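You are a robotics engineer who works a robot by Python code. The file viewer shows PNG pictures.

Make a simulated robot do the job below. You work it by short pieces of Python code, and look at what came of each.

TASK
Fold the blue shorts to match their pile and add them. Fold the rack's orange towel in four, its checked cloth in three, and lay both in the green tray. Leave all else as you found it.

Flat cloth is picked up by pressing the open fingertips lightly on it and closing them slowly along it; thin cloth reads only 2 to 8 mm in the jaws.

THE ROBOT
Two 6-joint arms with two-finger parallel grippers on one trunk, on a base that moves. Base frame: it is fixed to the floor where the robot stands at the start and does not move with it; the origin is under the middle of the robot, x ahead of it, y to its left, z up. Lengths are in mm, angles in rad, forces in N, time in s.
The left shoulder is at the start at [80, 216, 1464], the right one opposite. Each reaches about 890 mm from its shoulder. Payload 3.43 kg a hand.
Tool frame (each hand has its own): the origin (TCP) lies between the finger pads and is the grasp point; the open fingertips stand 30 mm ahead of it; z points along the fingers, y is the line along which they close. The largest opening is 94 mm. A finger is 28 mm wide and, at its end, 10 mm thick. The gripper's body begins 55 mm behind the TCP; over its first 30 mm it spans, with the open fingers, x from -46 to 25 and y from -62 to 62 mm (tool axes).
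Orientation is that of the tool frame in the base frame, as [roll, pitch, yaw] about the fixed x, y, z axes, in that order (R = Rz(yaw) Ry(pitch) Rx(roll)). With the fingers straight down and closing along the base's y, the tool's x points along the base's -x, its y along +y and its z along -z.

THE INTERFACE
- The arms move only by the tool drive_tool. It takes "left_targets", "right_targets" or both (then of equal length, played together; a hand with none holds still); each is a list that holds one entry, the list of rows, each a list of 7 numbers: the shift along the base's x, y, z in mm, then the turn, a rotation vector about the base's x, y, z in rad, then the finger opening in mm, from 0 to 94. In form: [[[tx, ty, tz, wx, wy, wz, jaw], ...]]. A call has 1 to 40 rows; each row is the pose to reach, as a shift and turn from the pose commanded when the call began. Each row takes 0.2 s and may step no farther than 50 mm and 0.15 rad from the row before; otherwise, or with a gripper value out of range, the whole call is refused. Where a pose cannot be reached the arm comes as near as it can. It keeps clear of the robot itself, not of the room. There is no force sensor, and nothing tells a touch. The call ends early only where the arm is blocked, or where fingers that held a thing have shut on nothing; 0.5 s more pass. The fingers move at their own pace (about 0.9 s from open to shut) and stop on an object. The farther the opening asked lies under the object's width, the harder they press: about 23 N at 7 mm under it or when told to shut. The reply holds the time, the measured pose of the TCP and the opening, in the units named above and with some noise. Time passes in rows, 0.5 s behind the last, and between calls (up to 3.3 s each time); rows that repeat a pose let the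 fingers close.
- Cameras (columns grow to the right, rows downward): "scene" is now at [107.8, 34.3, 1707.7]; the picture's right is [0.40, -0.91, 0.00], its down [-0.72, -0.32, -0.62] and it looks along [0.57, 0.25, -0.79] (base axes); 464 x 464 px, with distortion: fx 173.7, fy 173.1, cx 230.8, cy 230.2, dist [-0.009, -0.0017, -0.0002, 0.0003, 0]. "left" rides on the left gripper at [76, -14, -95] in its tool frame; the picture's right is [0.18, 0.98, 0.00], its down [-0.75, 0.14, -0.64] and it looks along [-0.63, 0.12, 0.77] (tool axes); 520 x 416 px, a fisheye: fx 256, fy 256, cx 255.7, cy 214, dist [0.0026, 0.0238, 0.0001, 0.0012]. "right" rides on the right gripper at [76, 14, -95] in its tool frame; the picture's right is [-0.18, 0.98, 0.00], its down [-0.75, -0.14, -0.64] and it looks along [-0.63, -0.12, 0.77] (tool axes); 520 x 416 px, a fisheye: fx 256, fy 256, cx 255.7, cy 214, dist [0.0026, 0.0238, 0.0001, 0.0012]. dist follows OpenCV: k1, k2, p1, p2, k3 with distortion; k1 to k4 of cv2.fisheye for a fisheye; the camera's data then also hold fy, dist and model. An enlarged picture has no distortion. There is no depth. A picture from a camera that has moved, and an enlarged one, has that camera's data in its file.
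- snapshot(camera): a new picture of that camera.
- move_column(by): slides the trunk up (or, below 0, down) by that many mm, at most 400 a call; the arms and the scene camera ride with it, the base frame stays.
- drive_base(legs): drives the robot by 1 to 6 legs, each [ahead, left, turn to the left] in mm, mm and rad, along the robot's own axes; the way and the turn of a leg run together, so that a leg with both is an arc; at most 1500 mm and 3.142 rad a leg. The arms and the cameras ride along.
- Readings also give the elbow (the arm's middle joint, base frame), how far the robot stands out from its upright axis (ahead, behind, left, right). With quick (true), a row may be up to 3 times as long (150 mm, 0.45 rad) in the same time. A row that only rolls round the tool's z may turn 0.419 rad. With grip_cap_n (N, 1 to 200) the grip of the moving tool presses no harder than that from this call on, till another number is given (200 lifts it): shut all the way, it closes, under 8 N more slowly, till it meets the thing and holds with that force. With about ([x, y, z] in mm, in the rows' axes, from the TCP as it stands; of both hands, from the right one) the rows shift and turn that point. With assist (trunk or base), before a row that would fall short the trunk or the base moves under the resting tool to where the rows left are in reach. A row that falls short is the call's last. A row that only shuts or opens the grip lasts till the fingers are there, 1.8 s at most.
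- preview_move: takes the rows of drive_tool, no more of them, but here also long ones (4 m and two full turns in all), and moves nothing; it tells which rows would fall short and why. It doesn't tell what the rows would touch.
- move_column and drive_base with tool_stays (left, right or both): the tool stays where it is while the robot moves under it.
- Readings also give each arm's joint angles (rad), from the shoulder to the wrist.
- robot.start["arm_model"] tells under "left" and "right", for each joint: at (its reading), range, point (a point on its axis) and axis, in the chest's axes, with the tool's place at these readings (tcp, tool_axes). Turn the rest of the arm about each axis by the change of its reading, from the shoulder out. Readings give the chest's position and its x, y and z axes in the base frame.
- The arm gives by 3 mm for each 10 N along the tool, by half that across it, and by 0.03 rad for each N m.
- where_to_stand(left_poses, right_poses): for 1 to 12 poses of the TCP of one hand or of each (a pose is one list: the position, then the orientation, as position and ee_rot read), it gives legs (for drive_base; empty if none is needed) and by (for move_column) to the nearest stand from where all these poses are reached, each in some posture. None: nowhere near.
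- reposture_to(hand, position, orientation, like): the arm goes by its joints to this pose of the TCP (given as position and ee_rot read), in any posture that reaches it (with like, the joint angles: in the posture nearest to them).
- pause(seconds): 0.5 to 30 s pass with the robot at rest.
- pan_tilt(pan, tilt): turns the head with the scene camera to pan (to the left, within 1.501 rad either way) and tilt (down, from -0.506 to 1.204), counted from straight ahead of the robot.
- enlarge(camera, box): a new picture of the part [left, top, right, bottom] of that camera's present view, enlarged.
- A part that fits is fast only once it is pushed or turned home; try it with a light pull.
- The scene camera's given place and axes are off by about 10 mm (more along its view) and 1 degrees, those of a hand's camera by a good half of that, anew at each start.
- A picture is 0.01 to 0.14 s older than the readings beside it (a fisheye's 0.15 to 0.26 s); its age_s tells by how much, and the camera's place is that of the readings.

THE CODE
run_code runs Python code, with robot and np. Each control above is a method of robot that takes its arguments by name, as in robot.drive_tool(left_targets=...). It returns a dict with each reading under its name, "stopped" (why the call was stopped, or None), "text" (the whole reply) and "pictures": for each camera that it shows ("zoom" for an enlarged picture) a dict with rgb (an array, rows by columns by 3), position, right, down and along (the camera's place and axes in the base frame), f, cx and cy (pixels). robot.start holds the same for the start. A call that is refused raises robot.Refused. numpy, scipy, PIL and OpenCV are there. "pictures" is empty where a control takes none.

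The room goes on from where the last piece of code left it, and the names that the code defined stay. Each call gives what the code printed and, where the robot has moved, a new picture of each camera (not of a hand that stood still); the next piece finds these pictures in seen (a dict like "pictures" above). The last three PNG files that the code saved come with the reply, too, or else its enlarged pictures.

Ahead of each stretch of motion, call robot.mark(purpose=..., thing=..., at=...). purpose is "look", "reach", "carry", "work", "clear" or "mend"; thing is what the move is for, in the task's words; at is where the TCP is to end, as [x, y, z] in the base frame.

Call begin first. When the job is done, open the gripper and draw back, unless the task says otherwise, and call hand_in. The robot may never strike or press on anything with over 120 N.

Request:
begin()

```text
The code runs in /workdir/runs/start0.
time: 0.0
left_position: [521.8, 369.4, 999.4]
left_ee_rot: [-3.142, 0.0, -3.142]
left_width: 94.0
left_joint angles: [0.335, 0.34, 0.0, 1.567, 0.0, -1.908, -0.335]
left_elbow: [227.0, 267.0, 1135.0]
right_position: [385.2, -60.1, 999.4]
right_ee_rot: [3.138, 0.002, 3.14]
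right_width: 94.0
right_joint angles: [-0.471, 0.005, 0.0, 2.009, 0.002, -2.011, 0.473]
right_elbow: [115.0, -198.0, 1102.0]
trunk travel left (down, up): [-795.0, 45.0]
robot x, y, heading: [1.0, 2.2, -0.001]
stands out: [570.0, 330.0, 430.0, 310.0]
chest position: [0.3, 0.1, 1463.7]
chest axes: [[1.0, 0.0, -0.0002], [0.0, 1.0, -0.0001], [0.0002, 0.0001, 1.0]]
head pan, tilt: [0.417, 0.904]
at 0 s; pictures: scene, right, left
```

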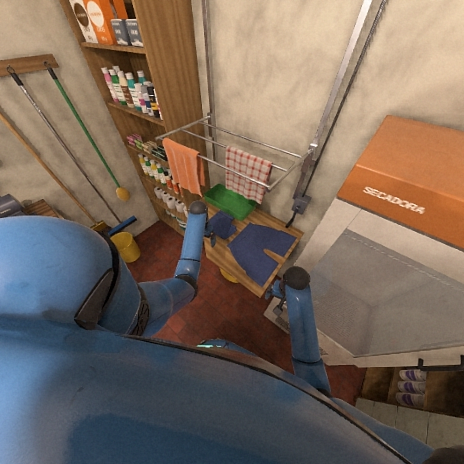

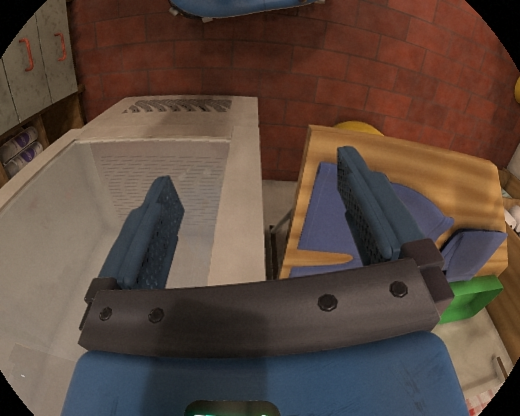

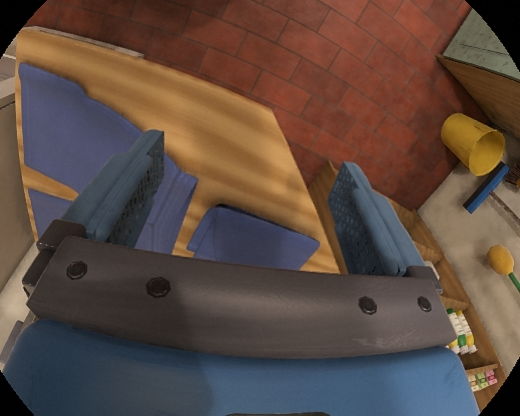

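```python
import json
print({k:(v if k!='pictures' else None) for k,v in robot.start.items()})
for k,v in robot.start['pictures'].items():
    print(k,{a:b for a,b in v.items() if a!='rgb'})
r=robot.enlarge(camera="scene",box=[140,100,320,280]);
print({a:b for a,b in r['pictures']['zoom'].items() if a!='rgb'}, r['pictures']['zoom']['rgb'].shape)
r=robot.enlarge(camera="scene",box=[195,185,310,300]);
r=robot.enlarge(camera="scene",box=[150,110,310,220]);
```

```text
{'stopped': None, 'text': 'time: 0.0\nleft_position: [521.8, 369.4, 999.4]\nleft_ee_rot: [-3.142, 0.0, -3.142]\nleft_width: 94.0\nleft_joint angles: [0.335, 0.34, 0.0, 1.567, 0.0, -1.908, -0.335]\nleft_elbow: [227.0, 267.0, 1135.0]\nright_position: [385.2, -60.1, 999.4]\nright_ee_rot: [3.138, 0.002, 3.14]\nright_width: 94.0\nright_joint angles: [-0.471, 0.005, 0.0, 2.009, 0.002, -2.011, 0.473]\nright_elbow: [115.0, -198.0, 1102.0]\ntrunk travel left (down, up): [-795.0, 45.0]\nrobot x, y, heading: [1.0, 2.2, -0.001]\nstands out: [570.0, 330.0, 430.0, 310.0]\nchest position: [0.3, 0.1, 1463.7]\nchest axes: [[1.0, 0.0, -0.0002], [0.0, 1.0, -0.0001], [0.0002, 0.0001, 1.0]]\nhead pan, tilt: [0.417, 0.904]', 'time': 0.0, 'left_position': [521.8, 369.4, 999.4], 'left_ee_rot': [-3.142, 0.0, -3.142], 'left_width': 94.0, 'left_joint angles': [0.335, 0.34, 0.0, 1.567, 0.0, -1.908, -0.335], 'left_elbow': [227.0, 267.0, 1135.0], 'right_position': [385.2, -60.1, 999.4], 'right_ee_rot': [3.138, 0.002, 3.14], 'right_width': 94.0, 'right_joint angles': [-0.471, 0.005, 0.0, 2.009, 0.002, -2.011, 0.473], 'right_elbow': [115.0, -198.0, 1102.0], 'trunk travel left (down, up)': [-795.0, 45.0], 'robot x, y, heading': [1.0, 2.2, -0.001], 'stands out': [570.0, 330.0, 430.0, 310.0], 'chest position': [0.3, 0.1, 1463.7], 'chest axes':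 [[1.0, 0.0, -0.0002], [0.0, 1.0, -0.0001], [0.0002, 0.0001, 1.0]], 'head pan, tilt': [0.417, 0.904], 'pictures': None, 'arm_model': {'left': {'at': [0.3351, 0.33999, 0.0, 1.568, 0.00017, -1.90852, -0.33441], 'range': [[-1.8675, 1.8675], [-1.15192, 2.16421], [0.0, 0.0], [0.03491, 2.56563], [-2.86234, 2.86234], [-2.00713, 2.00713], [-3.00197, 3.00197]], 'point': [[79.7, 215.5, 102.1], [79.7, 215.5, 0.2], [114.0, 227.5, -102.3], [226.9, 266.8, -329.1], [329.0, 302.3, -330.3], [521.4, 369.3, -258.8], [521.4, 369.3, -328.8]], 'axis': [[-0.0002, -0.0001, 1.0], [0.3288, -0.9444, 0.0], [0.0, 0.0, 0.0], [0.3288, -0.9444, 0.0], [-0.8911, -0.3103, -0.3311], [0.3288, -0.9444, 0.0001], [0.0002, 0.0002, 1.0]], 'slides': [False, False, False, False, False, False, False], 'tcp': [521.4, 369.3, -463.8], 'tool_axes': [[-1.0, -0.0005, 0.0002], [-0.0005, 1.0, -0.0002], [-0.0002, -0.0002, -1.0]]}, 'right': {'at': [-0.47054, 0.00524, 0.0, 2.00957, 0.00175, -2.01097, 0.47351], 'range': [[-1.8675, 1.8675], [-1.15192, 2.16421], [0.0, 0.0], [0.03491, 2.56563], [-2.86234, 2.86234], [-2.00713, 2.00713], [-3.00197, 3.00197]], 'point': [[79.7, -215.7, 102.1], [79.7, -215.7, 0.2], [80.2, -215.5, -108.5], [114.5, -198.0, -362.0], [210.4, -149.2, -351.8], [384.2, -60.9, -259.0], [384.4, -60.6, -329.0]], 'axis': [[0.0002, 0.0001, -1.0], [0.4533, -0.8914, 0.0], [0.0, 0.0, 0.0], [0.4533, -0.8914, 0.0], [0.8048, 0.4093, 0.4298], [0.454, -0.891, -0.0016], [0.0029, 0.0033, -1.0]], 'slides': [False, False, False, False, False, False, False], 'tcp': [384.8, -60.2, -464.0], 'tool_axes': [[-1.0, 0.0022, -0.0029], [0.0022, 1.0, 0.0033], [0.0029, 0.0033, -1.0]]}}}
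scene {'position': array([ 107.8,   34.3, 1707.7]), 'right': array([ 0.4044, -0.9146,  0.    ]), 'down': array([-0.7191, -0.3179, -0.618 ]), 'along': array([ 0.5652,  0.2499, -0.7862]), 'f': 173.7, 'cx': 230.8, 'cy': 230.2, 'fy': 173.1, 'dist': array([-0.009 , -0.0017, -0.0002,  0.0003,  0.    ]), 'model': 'radial', 'age_s': 0.02}
right {'position': array([ 308.2,  -45.7, 1094.5]), 'right': array([0.1838, 0.983 , 0.0026]), 'down': array([ 0.753 , -0.1425,  0.6426]), 'along': array([ 0.6319, -0.1162, -0.7663]), 'f': 256.0, 'cx': 255.7, 'cy': 214.0, 'fy': 256.0, 'dist': array([0.0026, 0.0238, 0.0001, 0.0012]), 'model': 'fisheye', 'age_s': 0.202}
left {'position': array([ 445.3,  355.2, 1093.9]), 'right': array([-1.872e-01,  9.823e-01, -6.000e-04]), 'down': array([0.7543, 0.1442, 0.6405]), 'along': array([ 0.6292,  0.1195, -0.768 ]), 'f': 256.0, 'cx': 255.7, 'cy': 214.0, 'fy': 256.0, 'dist': array([0.0026, 0.0238, 0.0001, 0.0012]), 'model': 'fisheye', 'age_s': 0.232}
{'position': array([ 107.8,   34.3, 1707.7]), 'right': array([ 0.4044, -0.9146,  0.    ]), 'down': array([-0.7191, -0.3179, -0.618 ]), 'along': array([ 0.5652,  0.2499, -0.7862]), 'f': 442.9, 'cx': 234.2, 'cy': 335.9, 'age_s': 0.02} (464, 464, 3)
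at 0 s; pictures: 002_zoom.png, 003_zoom.png, 004_zoom.png
```

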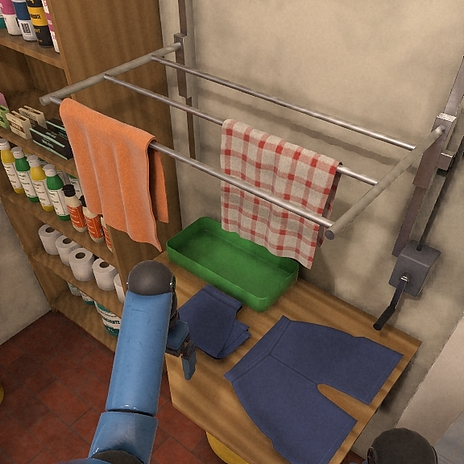

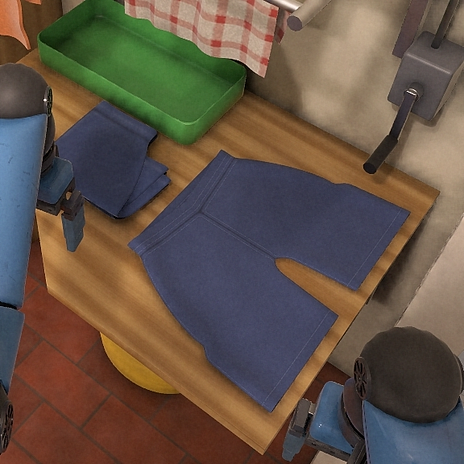

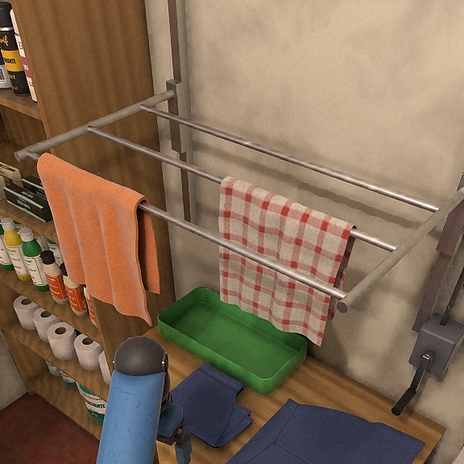

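```python
import cv2, numpy as np
from PIL import Image
from scipy.spatial.transform import Rotation as Rot
def ray(c,u,v):
    f=c['f'];fy=c.get('fy',f)
    K=np.array([[f,0,c['cx']],[0,fy,c['cy']],[0,0,1.]])
    p=np.array([[[u,v]]],float)
    m=c.get('model')
    if m=='fisheye': x,y=cv2.fisheye.undistortPoints(p,K,np.array(c['dist'],float))[0,0]
    elif m=='radial': x,y=cv2.undistortPoints(p,K,np.array(c['dist'],float))[0,0]
    else: x,y=(u-c['cx'])/f,(v-c['cy'])/fy
    d=np.array(c['right'])*x+np.array(c['down'])*y+np.array(c['along'])
    return np.array(c['position'],float),d/np.linalg.norm(d)
def onz(c,u,v,z):
    o,d=ray(c,u,v); return o+d*(z-o[2])/d[2]
def proj(c,P):
    P=np.atleast_2d(np.array(P,float))-c['position']
    Q=np.stack([P@c['right'],P@c['down'],P@c['along']],1)
    f=c['f'];fy=c.get('fy',f)
    K=np.array([[f,0,c['cx']],[0,fy,c['cy']],[0,0,1.]])
    m=c.get('model')
    if m=='fisheye': return cv2.fisheye.projectPoints(Q[:,None,:].copy(),np.zeros(3),np.zeros(3),K,np.array(c['dist'],float))[0][:,0]
    if m=='radial': return cv2.projectPoints(Q,np.zeros(3),np.zeros(3),K,np.array(c['dist'],float))[0][:,0]
    return np.stack([Q[:,0]/Q[:,2]*f+c['cx'],Q[:,1]/Q[:,2]*fy+c['cy']],1)
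def tri(*obs):
    A=np.zeros((3,3));b=np.zeros(3);R=[]
    for c,u,v in obs:
        o,d=ray(c,u,v);M=np.eye(3)-np.outer(d,d);A+=M;b+=M@o;R.append((o,M))
    p=np.linalg.solve(A,b)
    return p.round(1),[round(float(np.linalg.norm(M@(p-o))),1) for o,M in R]
def zoom(cam,box,name=None,s=2):
    z=robot.enlarge(camera=cam,box=box)['pictures']['zoom']
    if name: Image.fromarray(z['rgb']).resize((z['rgb'].shape[1]*s,z['rgb'].shape[0]*s),Image.LANCZOS).save(name)
    return z
S0=robot.start['pictures']
zs=zoom('scene',[195,185,310,300])
zp=zoom('scene',[195,200,250,255],'a.png')
zl=zoom('left',[150,170,340,300],'b.png')
zr=zoom('right',[270,100,520,340],'c.png')
print(zl['rgb'].shape,zr['rgb'].shape)
```

```text
(520, 520, 3) (520, 520, 3)
at 0 s; pictures: a.png, b.png, c.png
```

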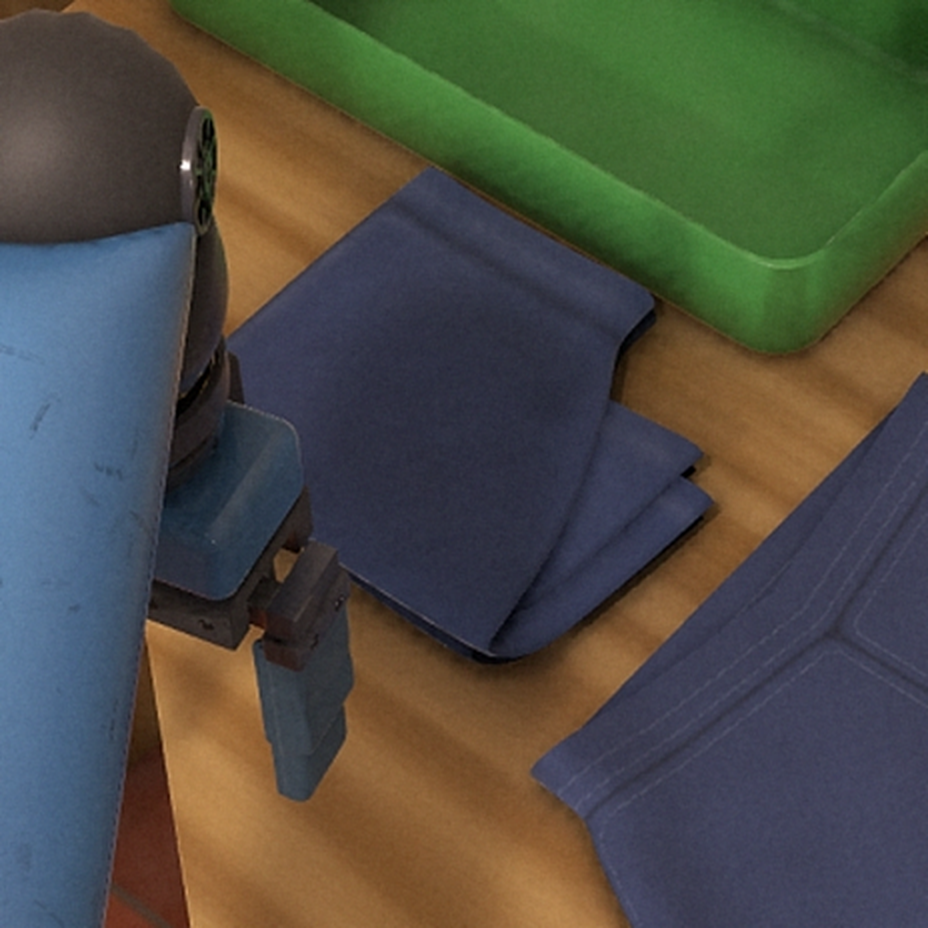

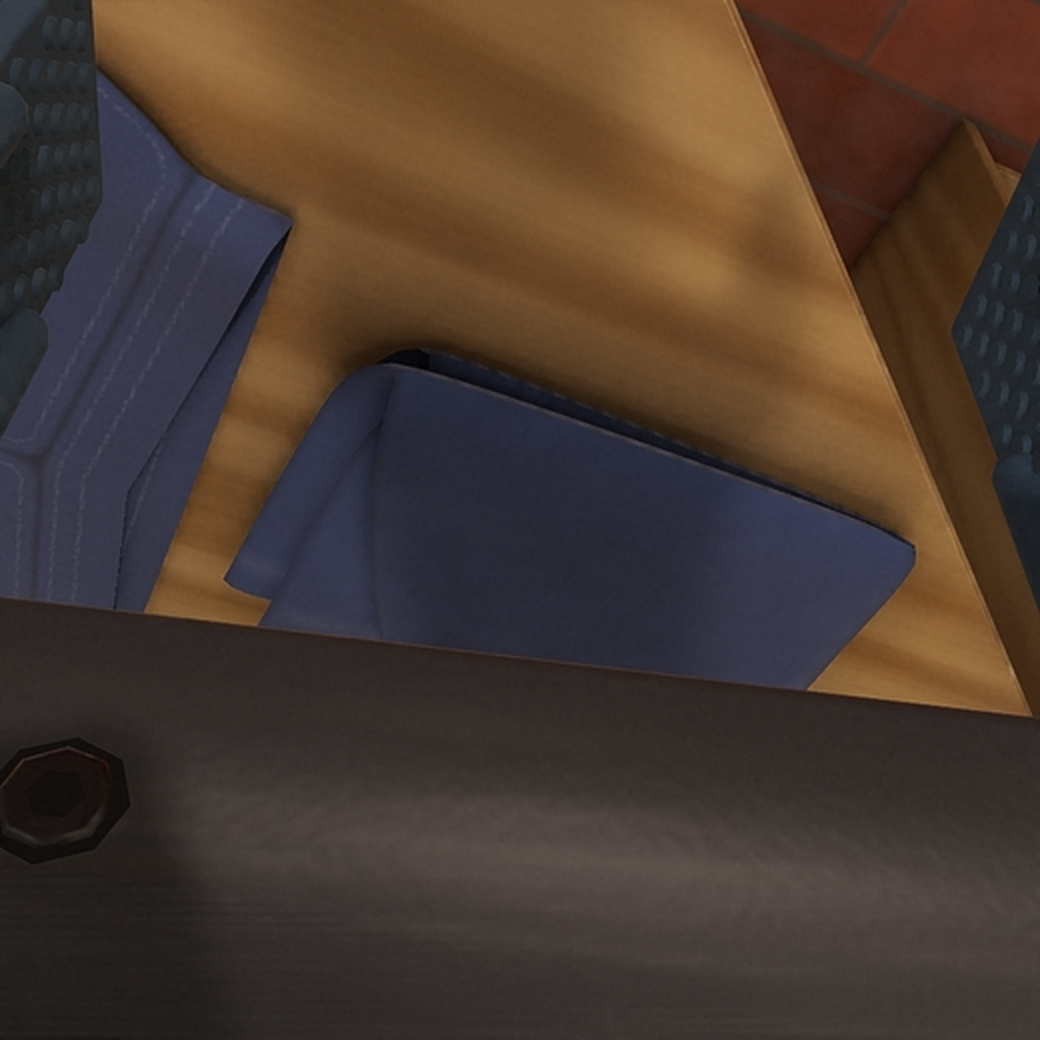

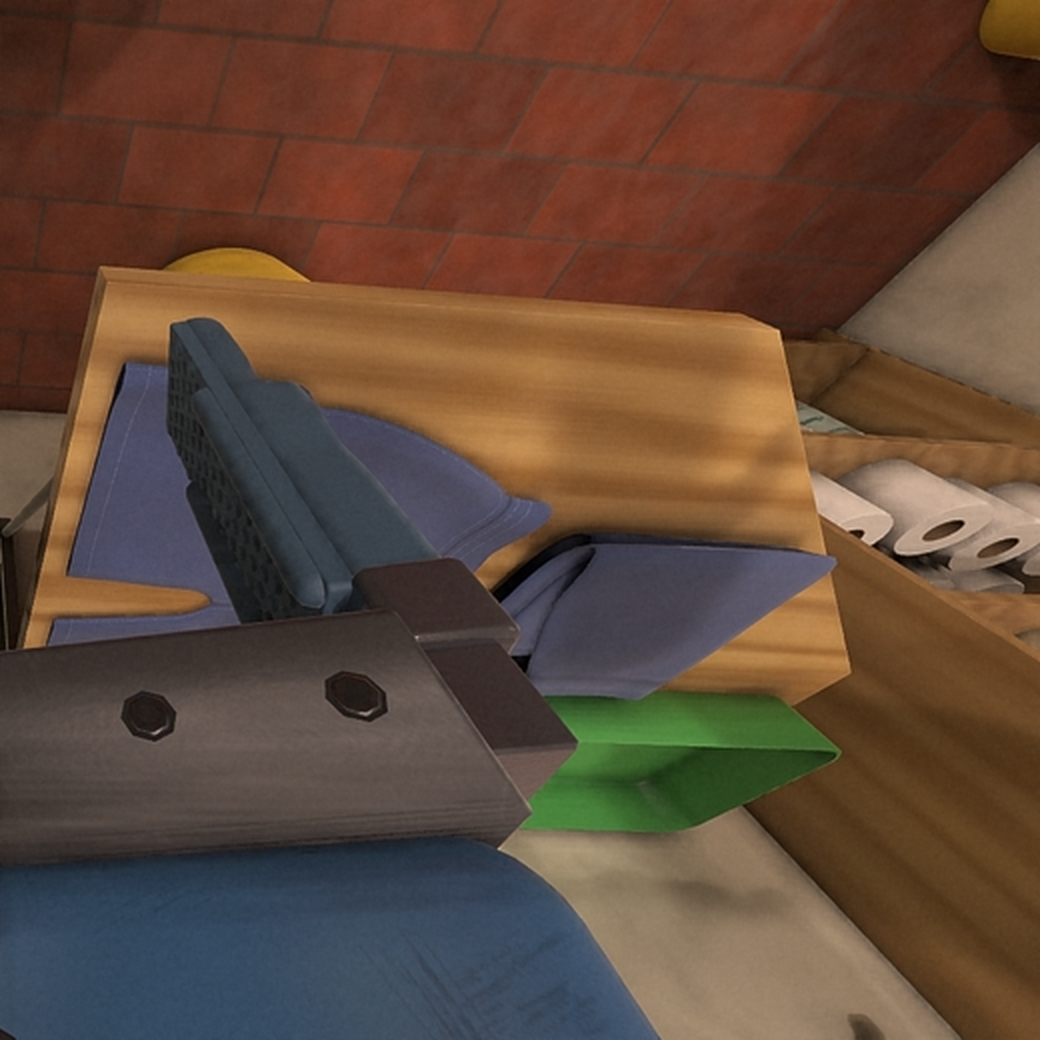

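```python
def Z(u,v,s=2): return (u+0.5)/s-0.5,(v+0.5)/s-0.5
print('waist near corner',tri((zp,*Z(532,772)),(zl,*Z(292,218)),(zr,*Z(550,510))))
print('pile near right corner',tri((zp,*Z(490,652)),(zl,*Z(394,365)),(zr,*Z(594,547))))
print('pile near left corner',tri((zl,*Z(915,547)),(zr,*Z(836,560))))
print('pile hem low',tri((zp,*Z(715,503)),(zl,*Z(226,580))))
print('pile waist left',tri((zp,*Z(432,168)),(zr,*Z(640,697))))
print('table corner nearR',tri((zs,264,453),(zr,*Z(104,280)),(S0['left'],20,30)))
print('hem near',tri((zs,271,411),(zr,*Z(126,363)),(S0['left'],20,62)))
print('crotch',tri((zs,275,260),(zr,*Z(208,602))))
print('table nearL',tri((zs,48,291),(zr,*Z(781,330)),(S0['left'],272,110)))
```

```text
waist near corner (array([656.6, 306.1, 775.4]), [4.6, 3.1, 6.4])
pile near right corner (array([693.3, 341.2, 786.4]), [4.2, 2.3, 3.5])
pile near left corner (array([747.7, 529.4, 782.7]), [2.8, 2.8])
pile hem low (array([798.4, 291.7, 784.1]), [4.9, 4.9])
pile waist left (array([914.2, 471.4, 790.5]), [2.3, 2.3])
table corner nearR (array([440.4,   6.6, 762.8]), [5.5, 5.7, 0.5])
hem near (array([487.7,  15.2, 778.7]), [1.9, 3.1, 1.3])
crotch (array([719.7,  79. , 776.8]), [2.9, 2.9])
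table nearL (array([538.9, 389.3, 764.5]), [7.7, 7.9, 5.1])
at 0 s; pictures: none, as the robot has not moved
```

```python
from PIL import ImageDraw
def ortho(c,z,xr,yr,res=1.0,name=None,grid=50,rot=0.0,marks=None):
    # image up = +x, left=+y (in frame rotated by rot)
    xs=np.arange(xr[1],xr[0],-res);ys=np.arange(yr[1],yr[0],-res)
    X,Y=np.meshgrid(xs,ys,indexing='ij')
    cr,sr=np.cos(rot),np.sin(rot)
    P=np.stack([cr*X.ravel()-sr*Y.ravel(),sr*X.ravel()+cr*Y.ravel(),np.full(X.size,z)],1)
    uv=proj(c,P).reshape(X.shape+(2,)).astype(np.float32)
    im=cv2.remap(c['rgb'],uv[...,0],uv[...,1],cv2.INTER_CUBIC)
    front=((P-c['position'])@c['along']>1).reshape(X.shape)
    im[~front]=0
    I=Image.fromarray(im);D=ImageDraw.Draw(I,'RGBA')
    if grid:
        for x in range(int(np.ceil(xr[0]/grid))*grid,int(xr[1]),grid):
            v=(xr[1]-x)/res;D.line([(0,v),(I.width,v)],fill=(255,255,255,70));D.text((2,v-11),str(x),fill=(255,255,0,255))
        for y in range(int(np.ceil(yr[0]/grid))*grid,int(yr[1]),grid):
            u=(yr[1]-y)/res;D.line([(u,0),(u,I.height)],fill=(255,255,255,70));D.text((u+2,2),str(y),fill=(255,255,0,255))
    for m in (marks or []):
        u=(yr[1]-m[1])/res;v=(xr[1]-m[0])/res;D.ellipse([u-3,v-3,u+3,v+3],outline=(255,0,0,255))
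    if name:I.save(name)
    return I
zt=zoom('scene',[185,170,315,305])
ortho(zt,770,(380,1250),(-250,750),1.0,'a.png')
```

```text
at 0 s; pictures: a.png
```

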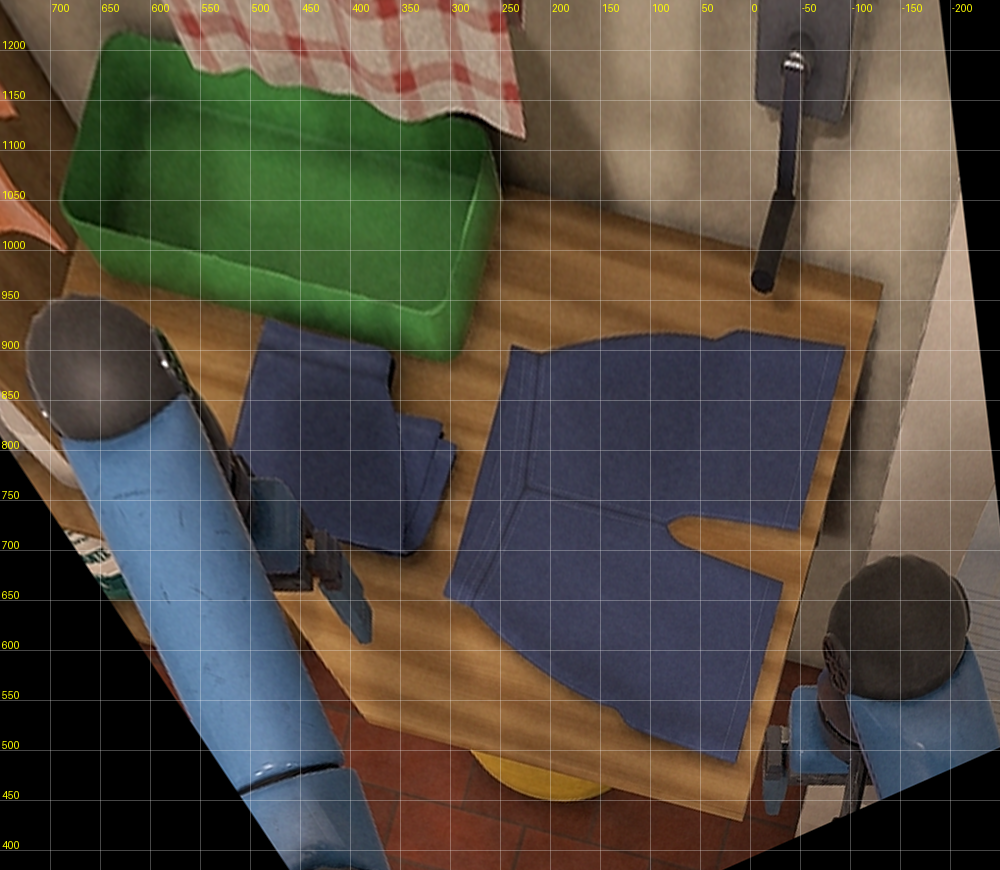

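```python
TH=-0.253
RT=Rot.from_euler('z',TH).as_matrix()
def toT(p): return (RT.T@np.array(p,float)).round(1)
def frT(p): return RT@np.array(p,float)
def onu(c,u,v,U):
    o,d=ray(c,u,v);n=RT[:,0];return toT(o+d*(U-o@n)/(d@n))
def onv(c,u,v,V):
    o,d=ray(c,u,v);n=RT[:,1];return toT(o+d*(V-o@n)/(d@n))
zk=zoom('scene',[150,105,320,225],'a.png')
ortho(zt,770,(380,1050),(50,1000),1.0,'b.png',rot=TH)
zk2=zoom('scene',[260,130,340,230],'c.png')
```

```text
at 0 s; pictures: a.png, b.png, c.png
```

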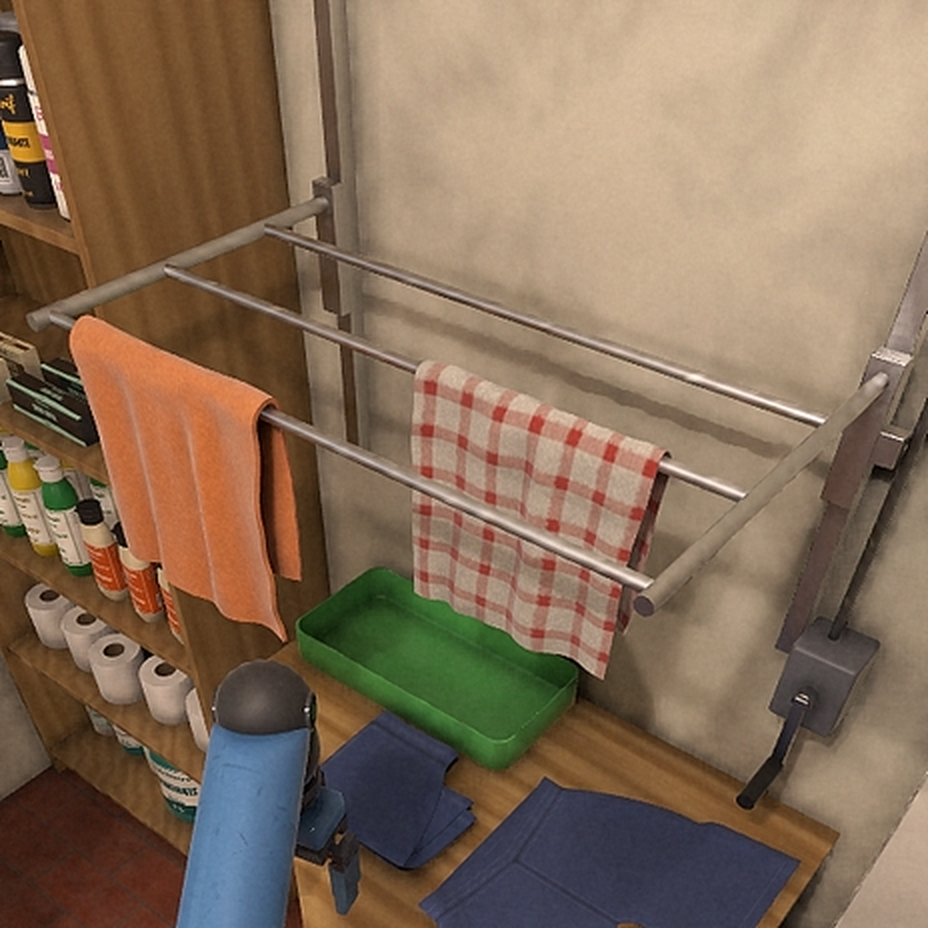

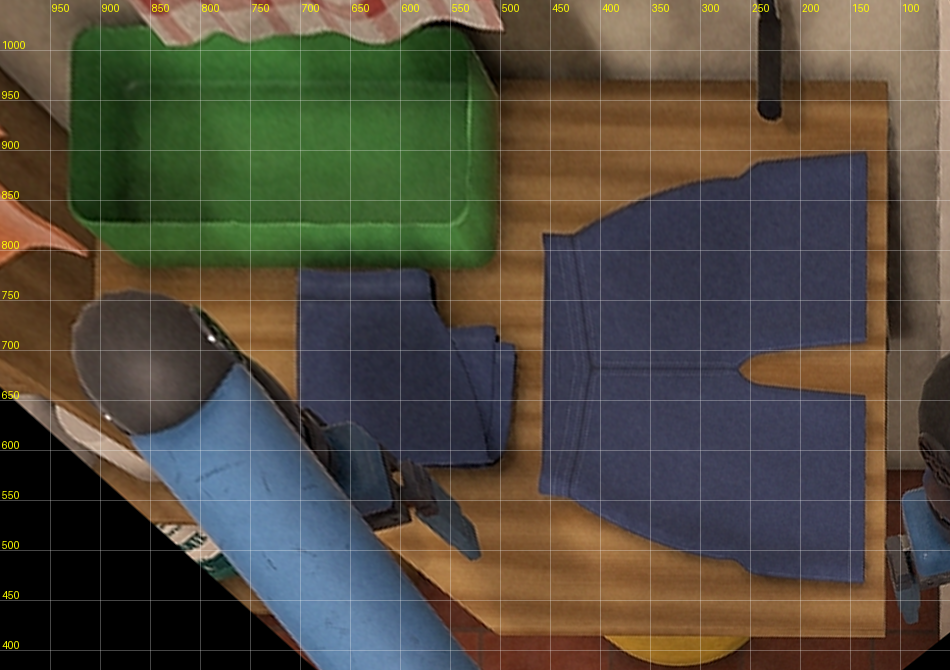

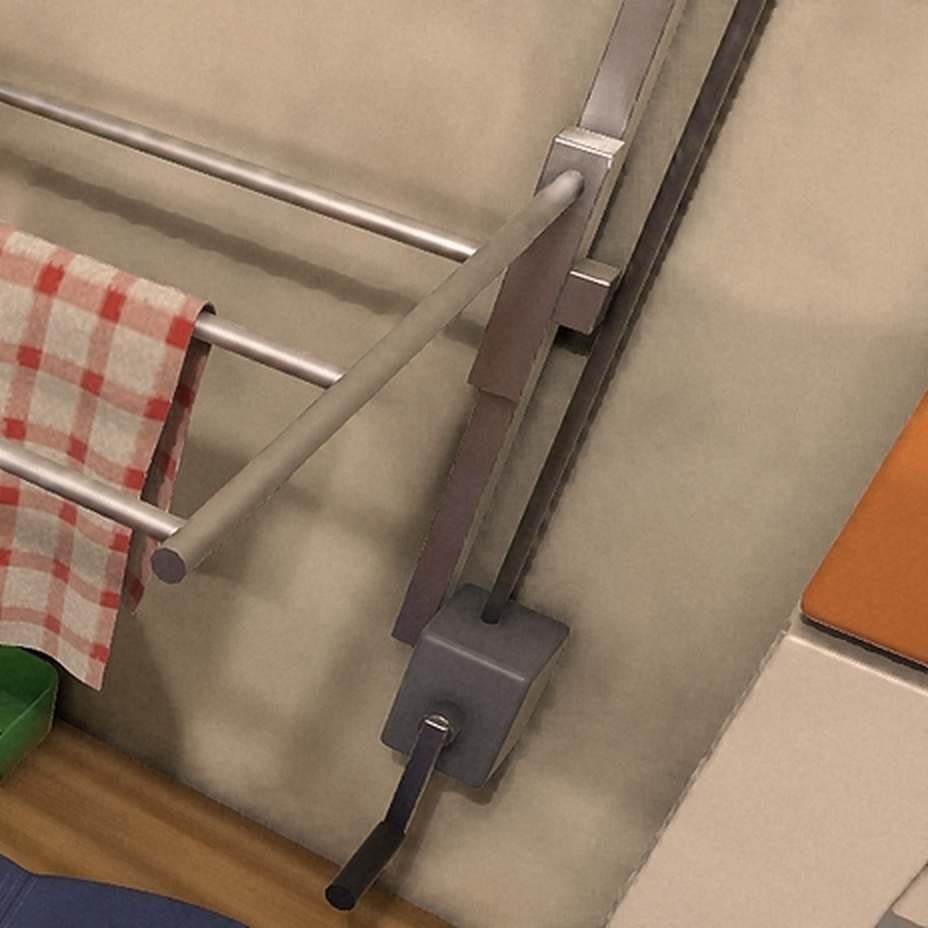

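```python
for U in (920,940,960):
    a=onu(zk,*Z(882,382),U); b=onu(zk,*Z(322,204),U); print(U,a,b)
    z=a[2]
    for n,p in dict(frontR=(650,587),frontL=(55,317),midR=(745,497),midL=(168,270),backR=(825,421),backL=(268,230),endR=(645,603),towL=(80,325),towR=(268,408),chkL=(420,370),chkR=(668,462)).items():
        print('   ',n,toT(onz(zk,*Z(*p),z)))
for U in (900,880): print('crank',onu(zk,*Z(803,700),U))
M=robot.start['arm_model']
def fk(side,q):
    m=M[side];T=np.eye(4);pts=[]
    for i in range(7):
        ax=np.array(m['axis'][i]);p=np.array(m['point'][i])
        pts.append((T@np.r_[p,1])[:3])
        if np.linalg.norm(ax)<.5: continue
        R=Rot.from_rotvec(ax/np.linalg.norm(ax)*(q[i]-m['at'][i])).as_matrix()
        A=np.eye(4);A[:3,:3]=R;A[:3,3]=p-R@p;T=T@A
    return (T@np.r_[m['tcp'],1])[:3],T[:3,:3]@np.array(m['tool_axes']).T,np.array(pts)
print(fk('left',[0,0,0,0,0,0,0])); print(fk('right',[0,0,0,0,0,0,0]))
```

```text
920 [ 920.   249.3 1321.6] [ 920.   876.9 1320.2]
    frontR [ 569.2  262.3 1321.6]
    frontL [ 571.   880.4 1321.6]
    midR [ 699.9  261.2 1321.6]
    midL [ 701.4  876.5 1321.6]
    backR [ 833.2  260.2 1321.6]
    backL [ 830.7  869.7 1321.6]
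    endR [ 553.2  256.5 1321.6]
    towL [ 575.   850.1 1321.6]
    towR [ 576.4  616.7 1321.6]
    chkL [ 699.5  560.7 1321.6]
    chkR [ 705.6  327.3 1321.6]
940 [ 940.   253.9 1312.3] [ 940.   896.8 1310.8]
    frontR [ 580.6  267.1 1312.3]
    frontL [ 582.4  900.1 1312.3]
    midR [ 714.5  266.  1312.3]
    midL [ 716.   896.2 1312.3]
    backR [ 851.   265.1 1312.3]
    backL [ 848.4  889.2 1312.3]
    endR [ 564.2  261.2 1312.3]
    towL [ 586.5  869.1 1312.3]
    towR [ 588.   630.1 1312.3]
    chkL [ 714.   572.8 1312.3]
    chkR [ 720.3  333.8 1312.3]
960 [ 960.   258.5 1302.9] [ 960.   916.6 1301.4]
    frontR [ 592.2  272.  1302.9]
    frontL [ 594.   920.1 1302.9]
    midR [ 729.2  270.9 1302.9]
    midL [ 730.7  916.1 1302.9]
    backR [ 868.9  269.9 1302.9]
    backL [ 866.3  908.9 1302.9]
    endR [ 575.4  266.  1302.9]
    towL [ 598.2  888.3 1302.9]
    towR [ 599.7  643.7 1302.9]
    chkL [ 728.7  585.  1302.9]
    chkR [ 735.2  340.3 1302.9]
crank [900.  205.4 999.4]
crank [ 880.   201.8 1017. ]
(array([  80.10170779,  215.62577358, -884.75942977]), array([[-1.00000008e+00,  2.65640818e-04,  2.53592143e-04],
       [ 2.65621427e-04,  1.00000011e+00,  8.13072172e-05],
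       [-2.53670564e-04,  8.12745899e-05, -1.00000000e+00]]), array([[ 7.97000000e+01,  2.15500000e+02,  1.02100000e+02],
       [ 7.96977825e+01,  2.15507269e+02,  2.00000283e-01],
       [ 7.97723757e+01,  2.15569982e+02, -1.08550772e+02],
       [ 1.16835703e+02,  2.15578976e+02, -3.62234531e+02],
       [ 7.99387063e+01,  2.15544435e+02, -4.63845114e+02],
       [ 8.00048747e+01,  2.15573510e+02, -6.79759460e+02],
       [ 8.00404522e+01,  2.15587818e+02, -7.49759449e+02]]))
(array([  79.95621005, -215.61066   , -884.65729693]), array([[-1.00000660e+00,  7.75764392e-05,  2.17867565e-04],
       [ 6.80420430e-05,  1.00000785e+00,  1.64620237e-04],
       [-2.25115637e-04,  1.58256909e-04, -1.00000961e+00]]), array([[ 7.97000000e+01, -2.15700000e+02,  1.02100000e+02],
       [ 7.96975950e+01, -2.15689653e+02,  2.00000554e-01],
       [ 7.96617721e+01, -2.15726980e+02, -1.08501321e+02],
       [ 1.16833255e+02, -2.15653441e+02, -3.62200484e+02],
       [ 7.98193877e+01, -2.15610767e+02, -4.63749791e+02],
       [ 7.98742893e+01, -2.15661763e+02, -6.79655244e+02],
       [ 7.99182010e+01, -2.15587402e+02, -7.49656119e+02]]))
at 0 s; pictures: none, as the robot has not moved
```

```python
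for n,p,U in [('tow front R',(283,640),565),('tow front L',(133,560),575),('tow front mid',(215,600),575),('tow back R',(300,578),598),('chk front R',(602,680),705),('chk front L',(415,592),705),('chk back R',(625,632),725)]:
    print(n,onu(zk,*Z(*p),U))
zd=zoom('scene',[250,100,464,400],'a.png')
zd2=zoom('right',[0,60,330,300],'b.png')
zsh=zoom('scene',[90,60,230,270],'c.png')
```

```text
tow front R [ 565.   633.4 1080. ]
tow front L [ 575.   882.2 1056.5]
tow front mid [ 575.   745.6 1068. ]
tow back R [ 598.   632.4 1136.3]
chk front R [ 705.   348.1 1089. ]
chk front L [ 705.   577.6 1080.3]
chk back R [ 725.   343.5 1136.7]
at 0 s; pictures: a.png, b.png, c.png
```

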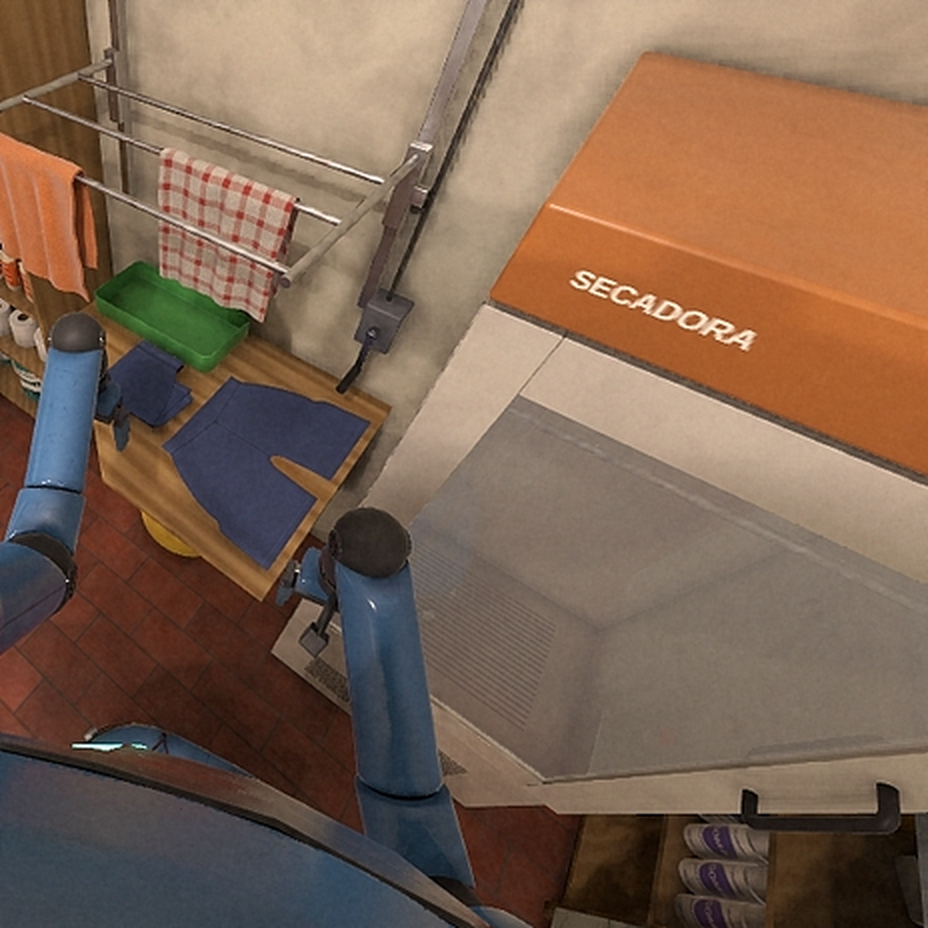

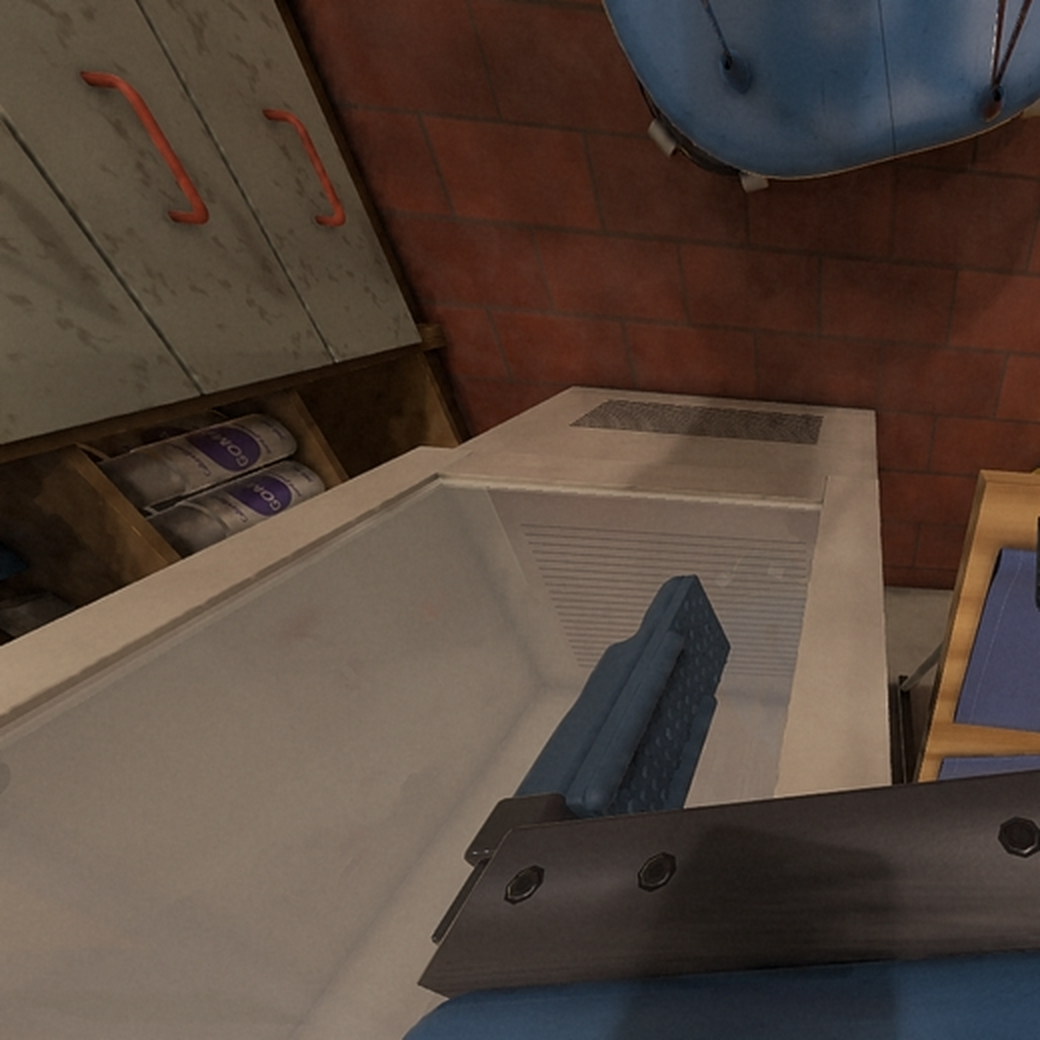

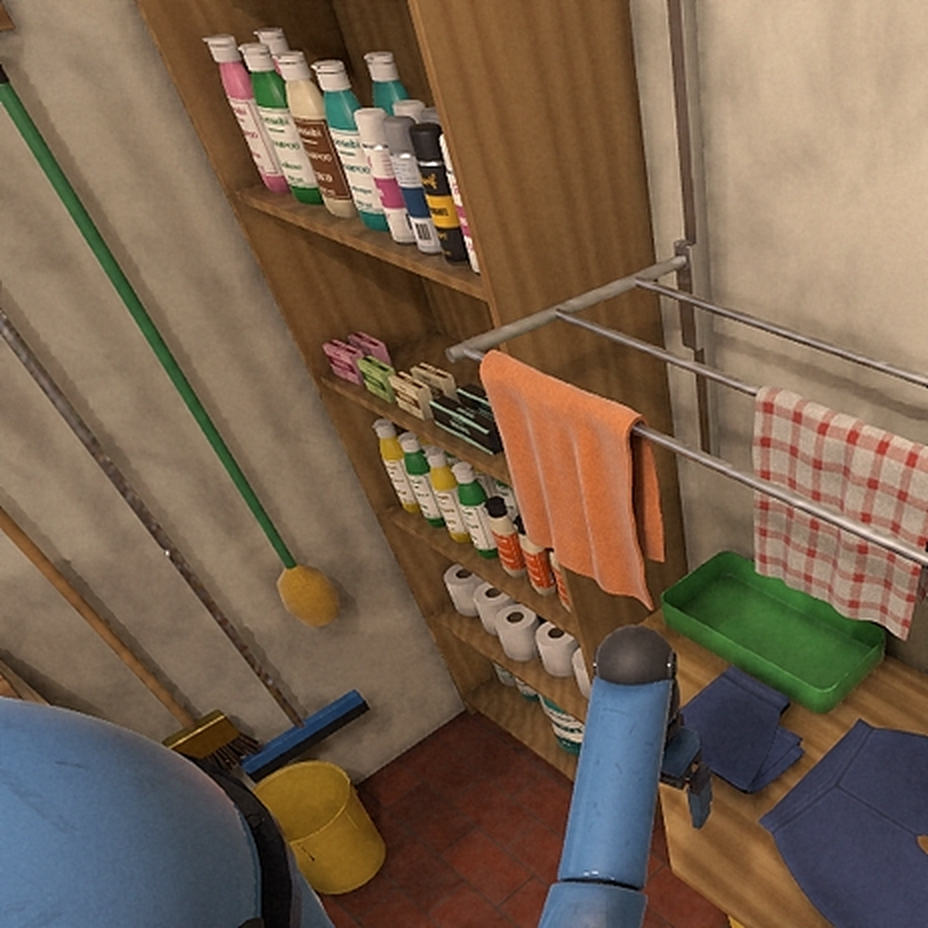

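```python
print('dryer foot L',toT(onz(zd,*Z(271,650),0)),toT(onz(zd2,*Z(875,410),0)))
print('dryer foot R',toT(onz(zd2,*Z(573,388),0)))
print('dryer top L', onu(zd,*Z(550,205),520),onu(zd,*Z(490,300),520))
print('base front',toT(onz(zd2,*Z(800,176),150)),toT(onz(zd2,*Z(1000,122),150)))
print('shelf foot L',toT(onz(zsh,*Z(467,712),0)),toT(onz(zsh,*Z(570,780),0)))
for U in (700,730,760): print('shelf edge',onu(zsh,*Z(492,300),U),onu(zsh,*Z(415,0),U))
print('shelf back',onu(zsh,*Z(655,250),970))
print('bucket',toT(onz(zsh,*Z(350,890),0)))
Ls=S0['left']
print('left cam things',toT(onz(Ls,436,56,0)),toT(onz(Ls,450,150,0)))
# left side view of the room floor
ortho(S0['scene'],0,(-600,1200),(-900,1800),3.0,'a.png',grid=200,rot=TH)
ortho(S0['left'],0,(-600,1200),(-900,1800),3.0,'b.png',grid=200,rot=TH)
```

```text
dryer foot L [570.7  60.9   0. ] [578.5  61.2   0. ]
dryer foot R [ 578.7 -540.2    0. ]
dryer top L [ 520.    59.1 1507.9] [ 520.    59.5 1421. ]
base front [251.8 -67.2 150. ] [182.6 195.4 150. ]
shelf foot L [ 693.8 1728.7    0. ] [ 714.2 1292.5   -0. ]
shelf edge [ 700.  1008.1 1306.6] [ 700.   999.6 1582.9]
shelf edge [ 730.  1055.2 1286.7] [ 730.  1046.2 1576.7]
shelf edge [ 760.  1102.3 1266.8] [ 760.  1092.9 1570.5]
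shelf back [ 970.   978.9 1300.2]
bucket [ 134.9 1469.2    0. ]
left cam things [ -22.  1183.9    0. ] [ 286.2 1623.3    0. ]
at 0 s; pictures: a.png, b.png
```

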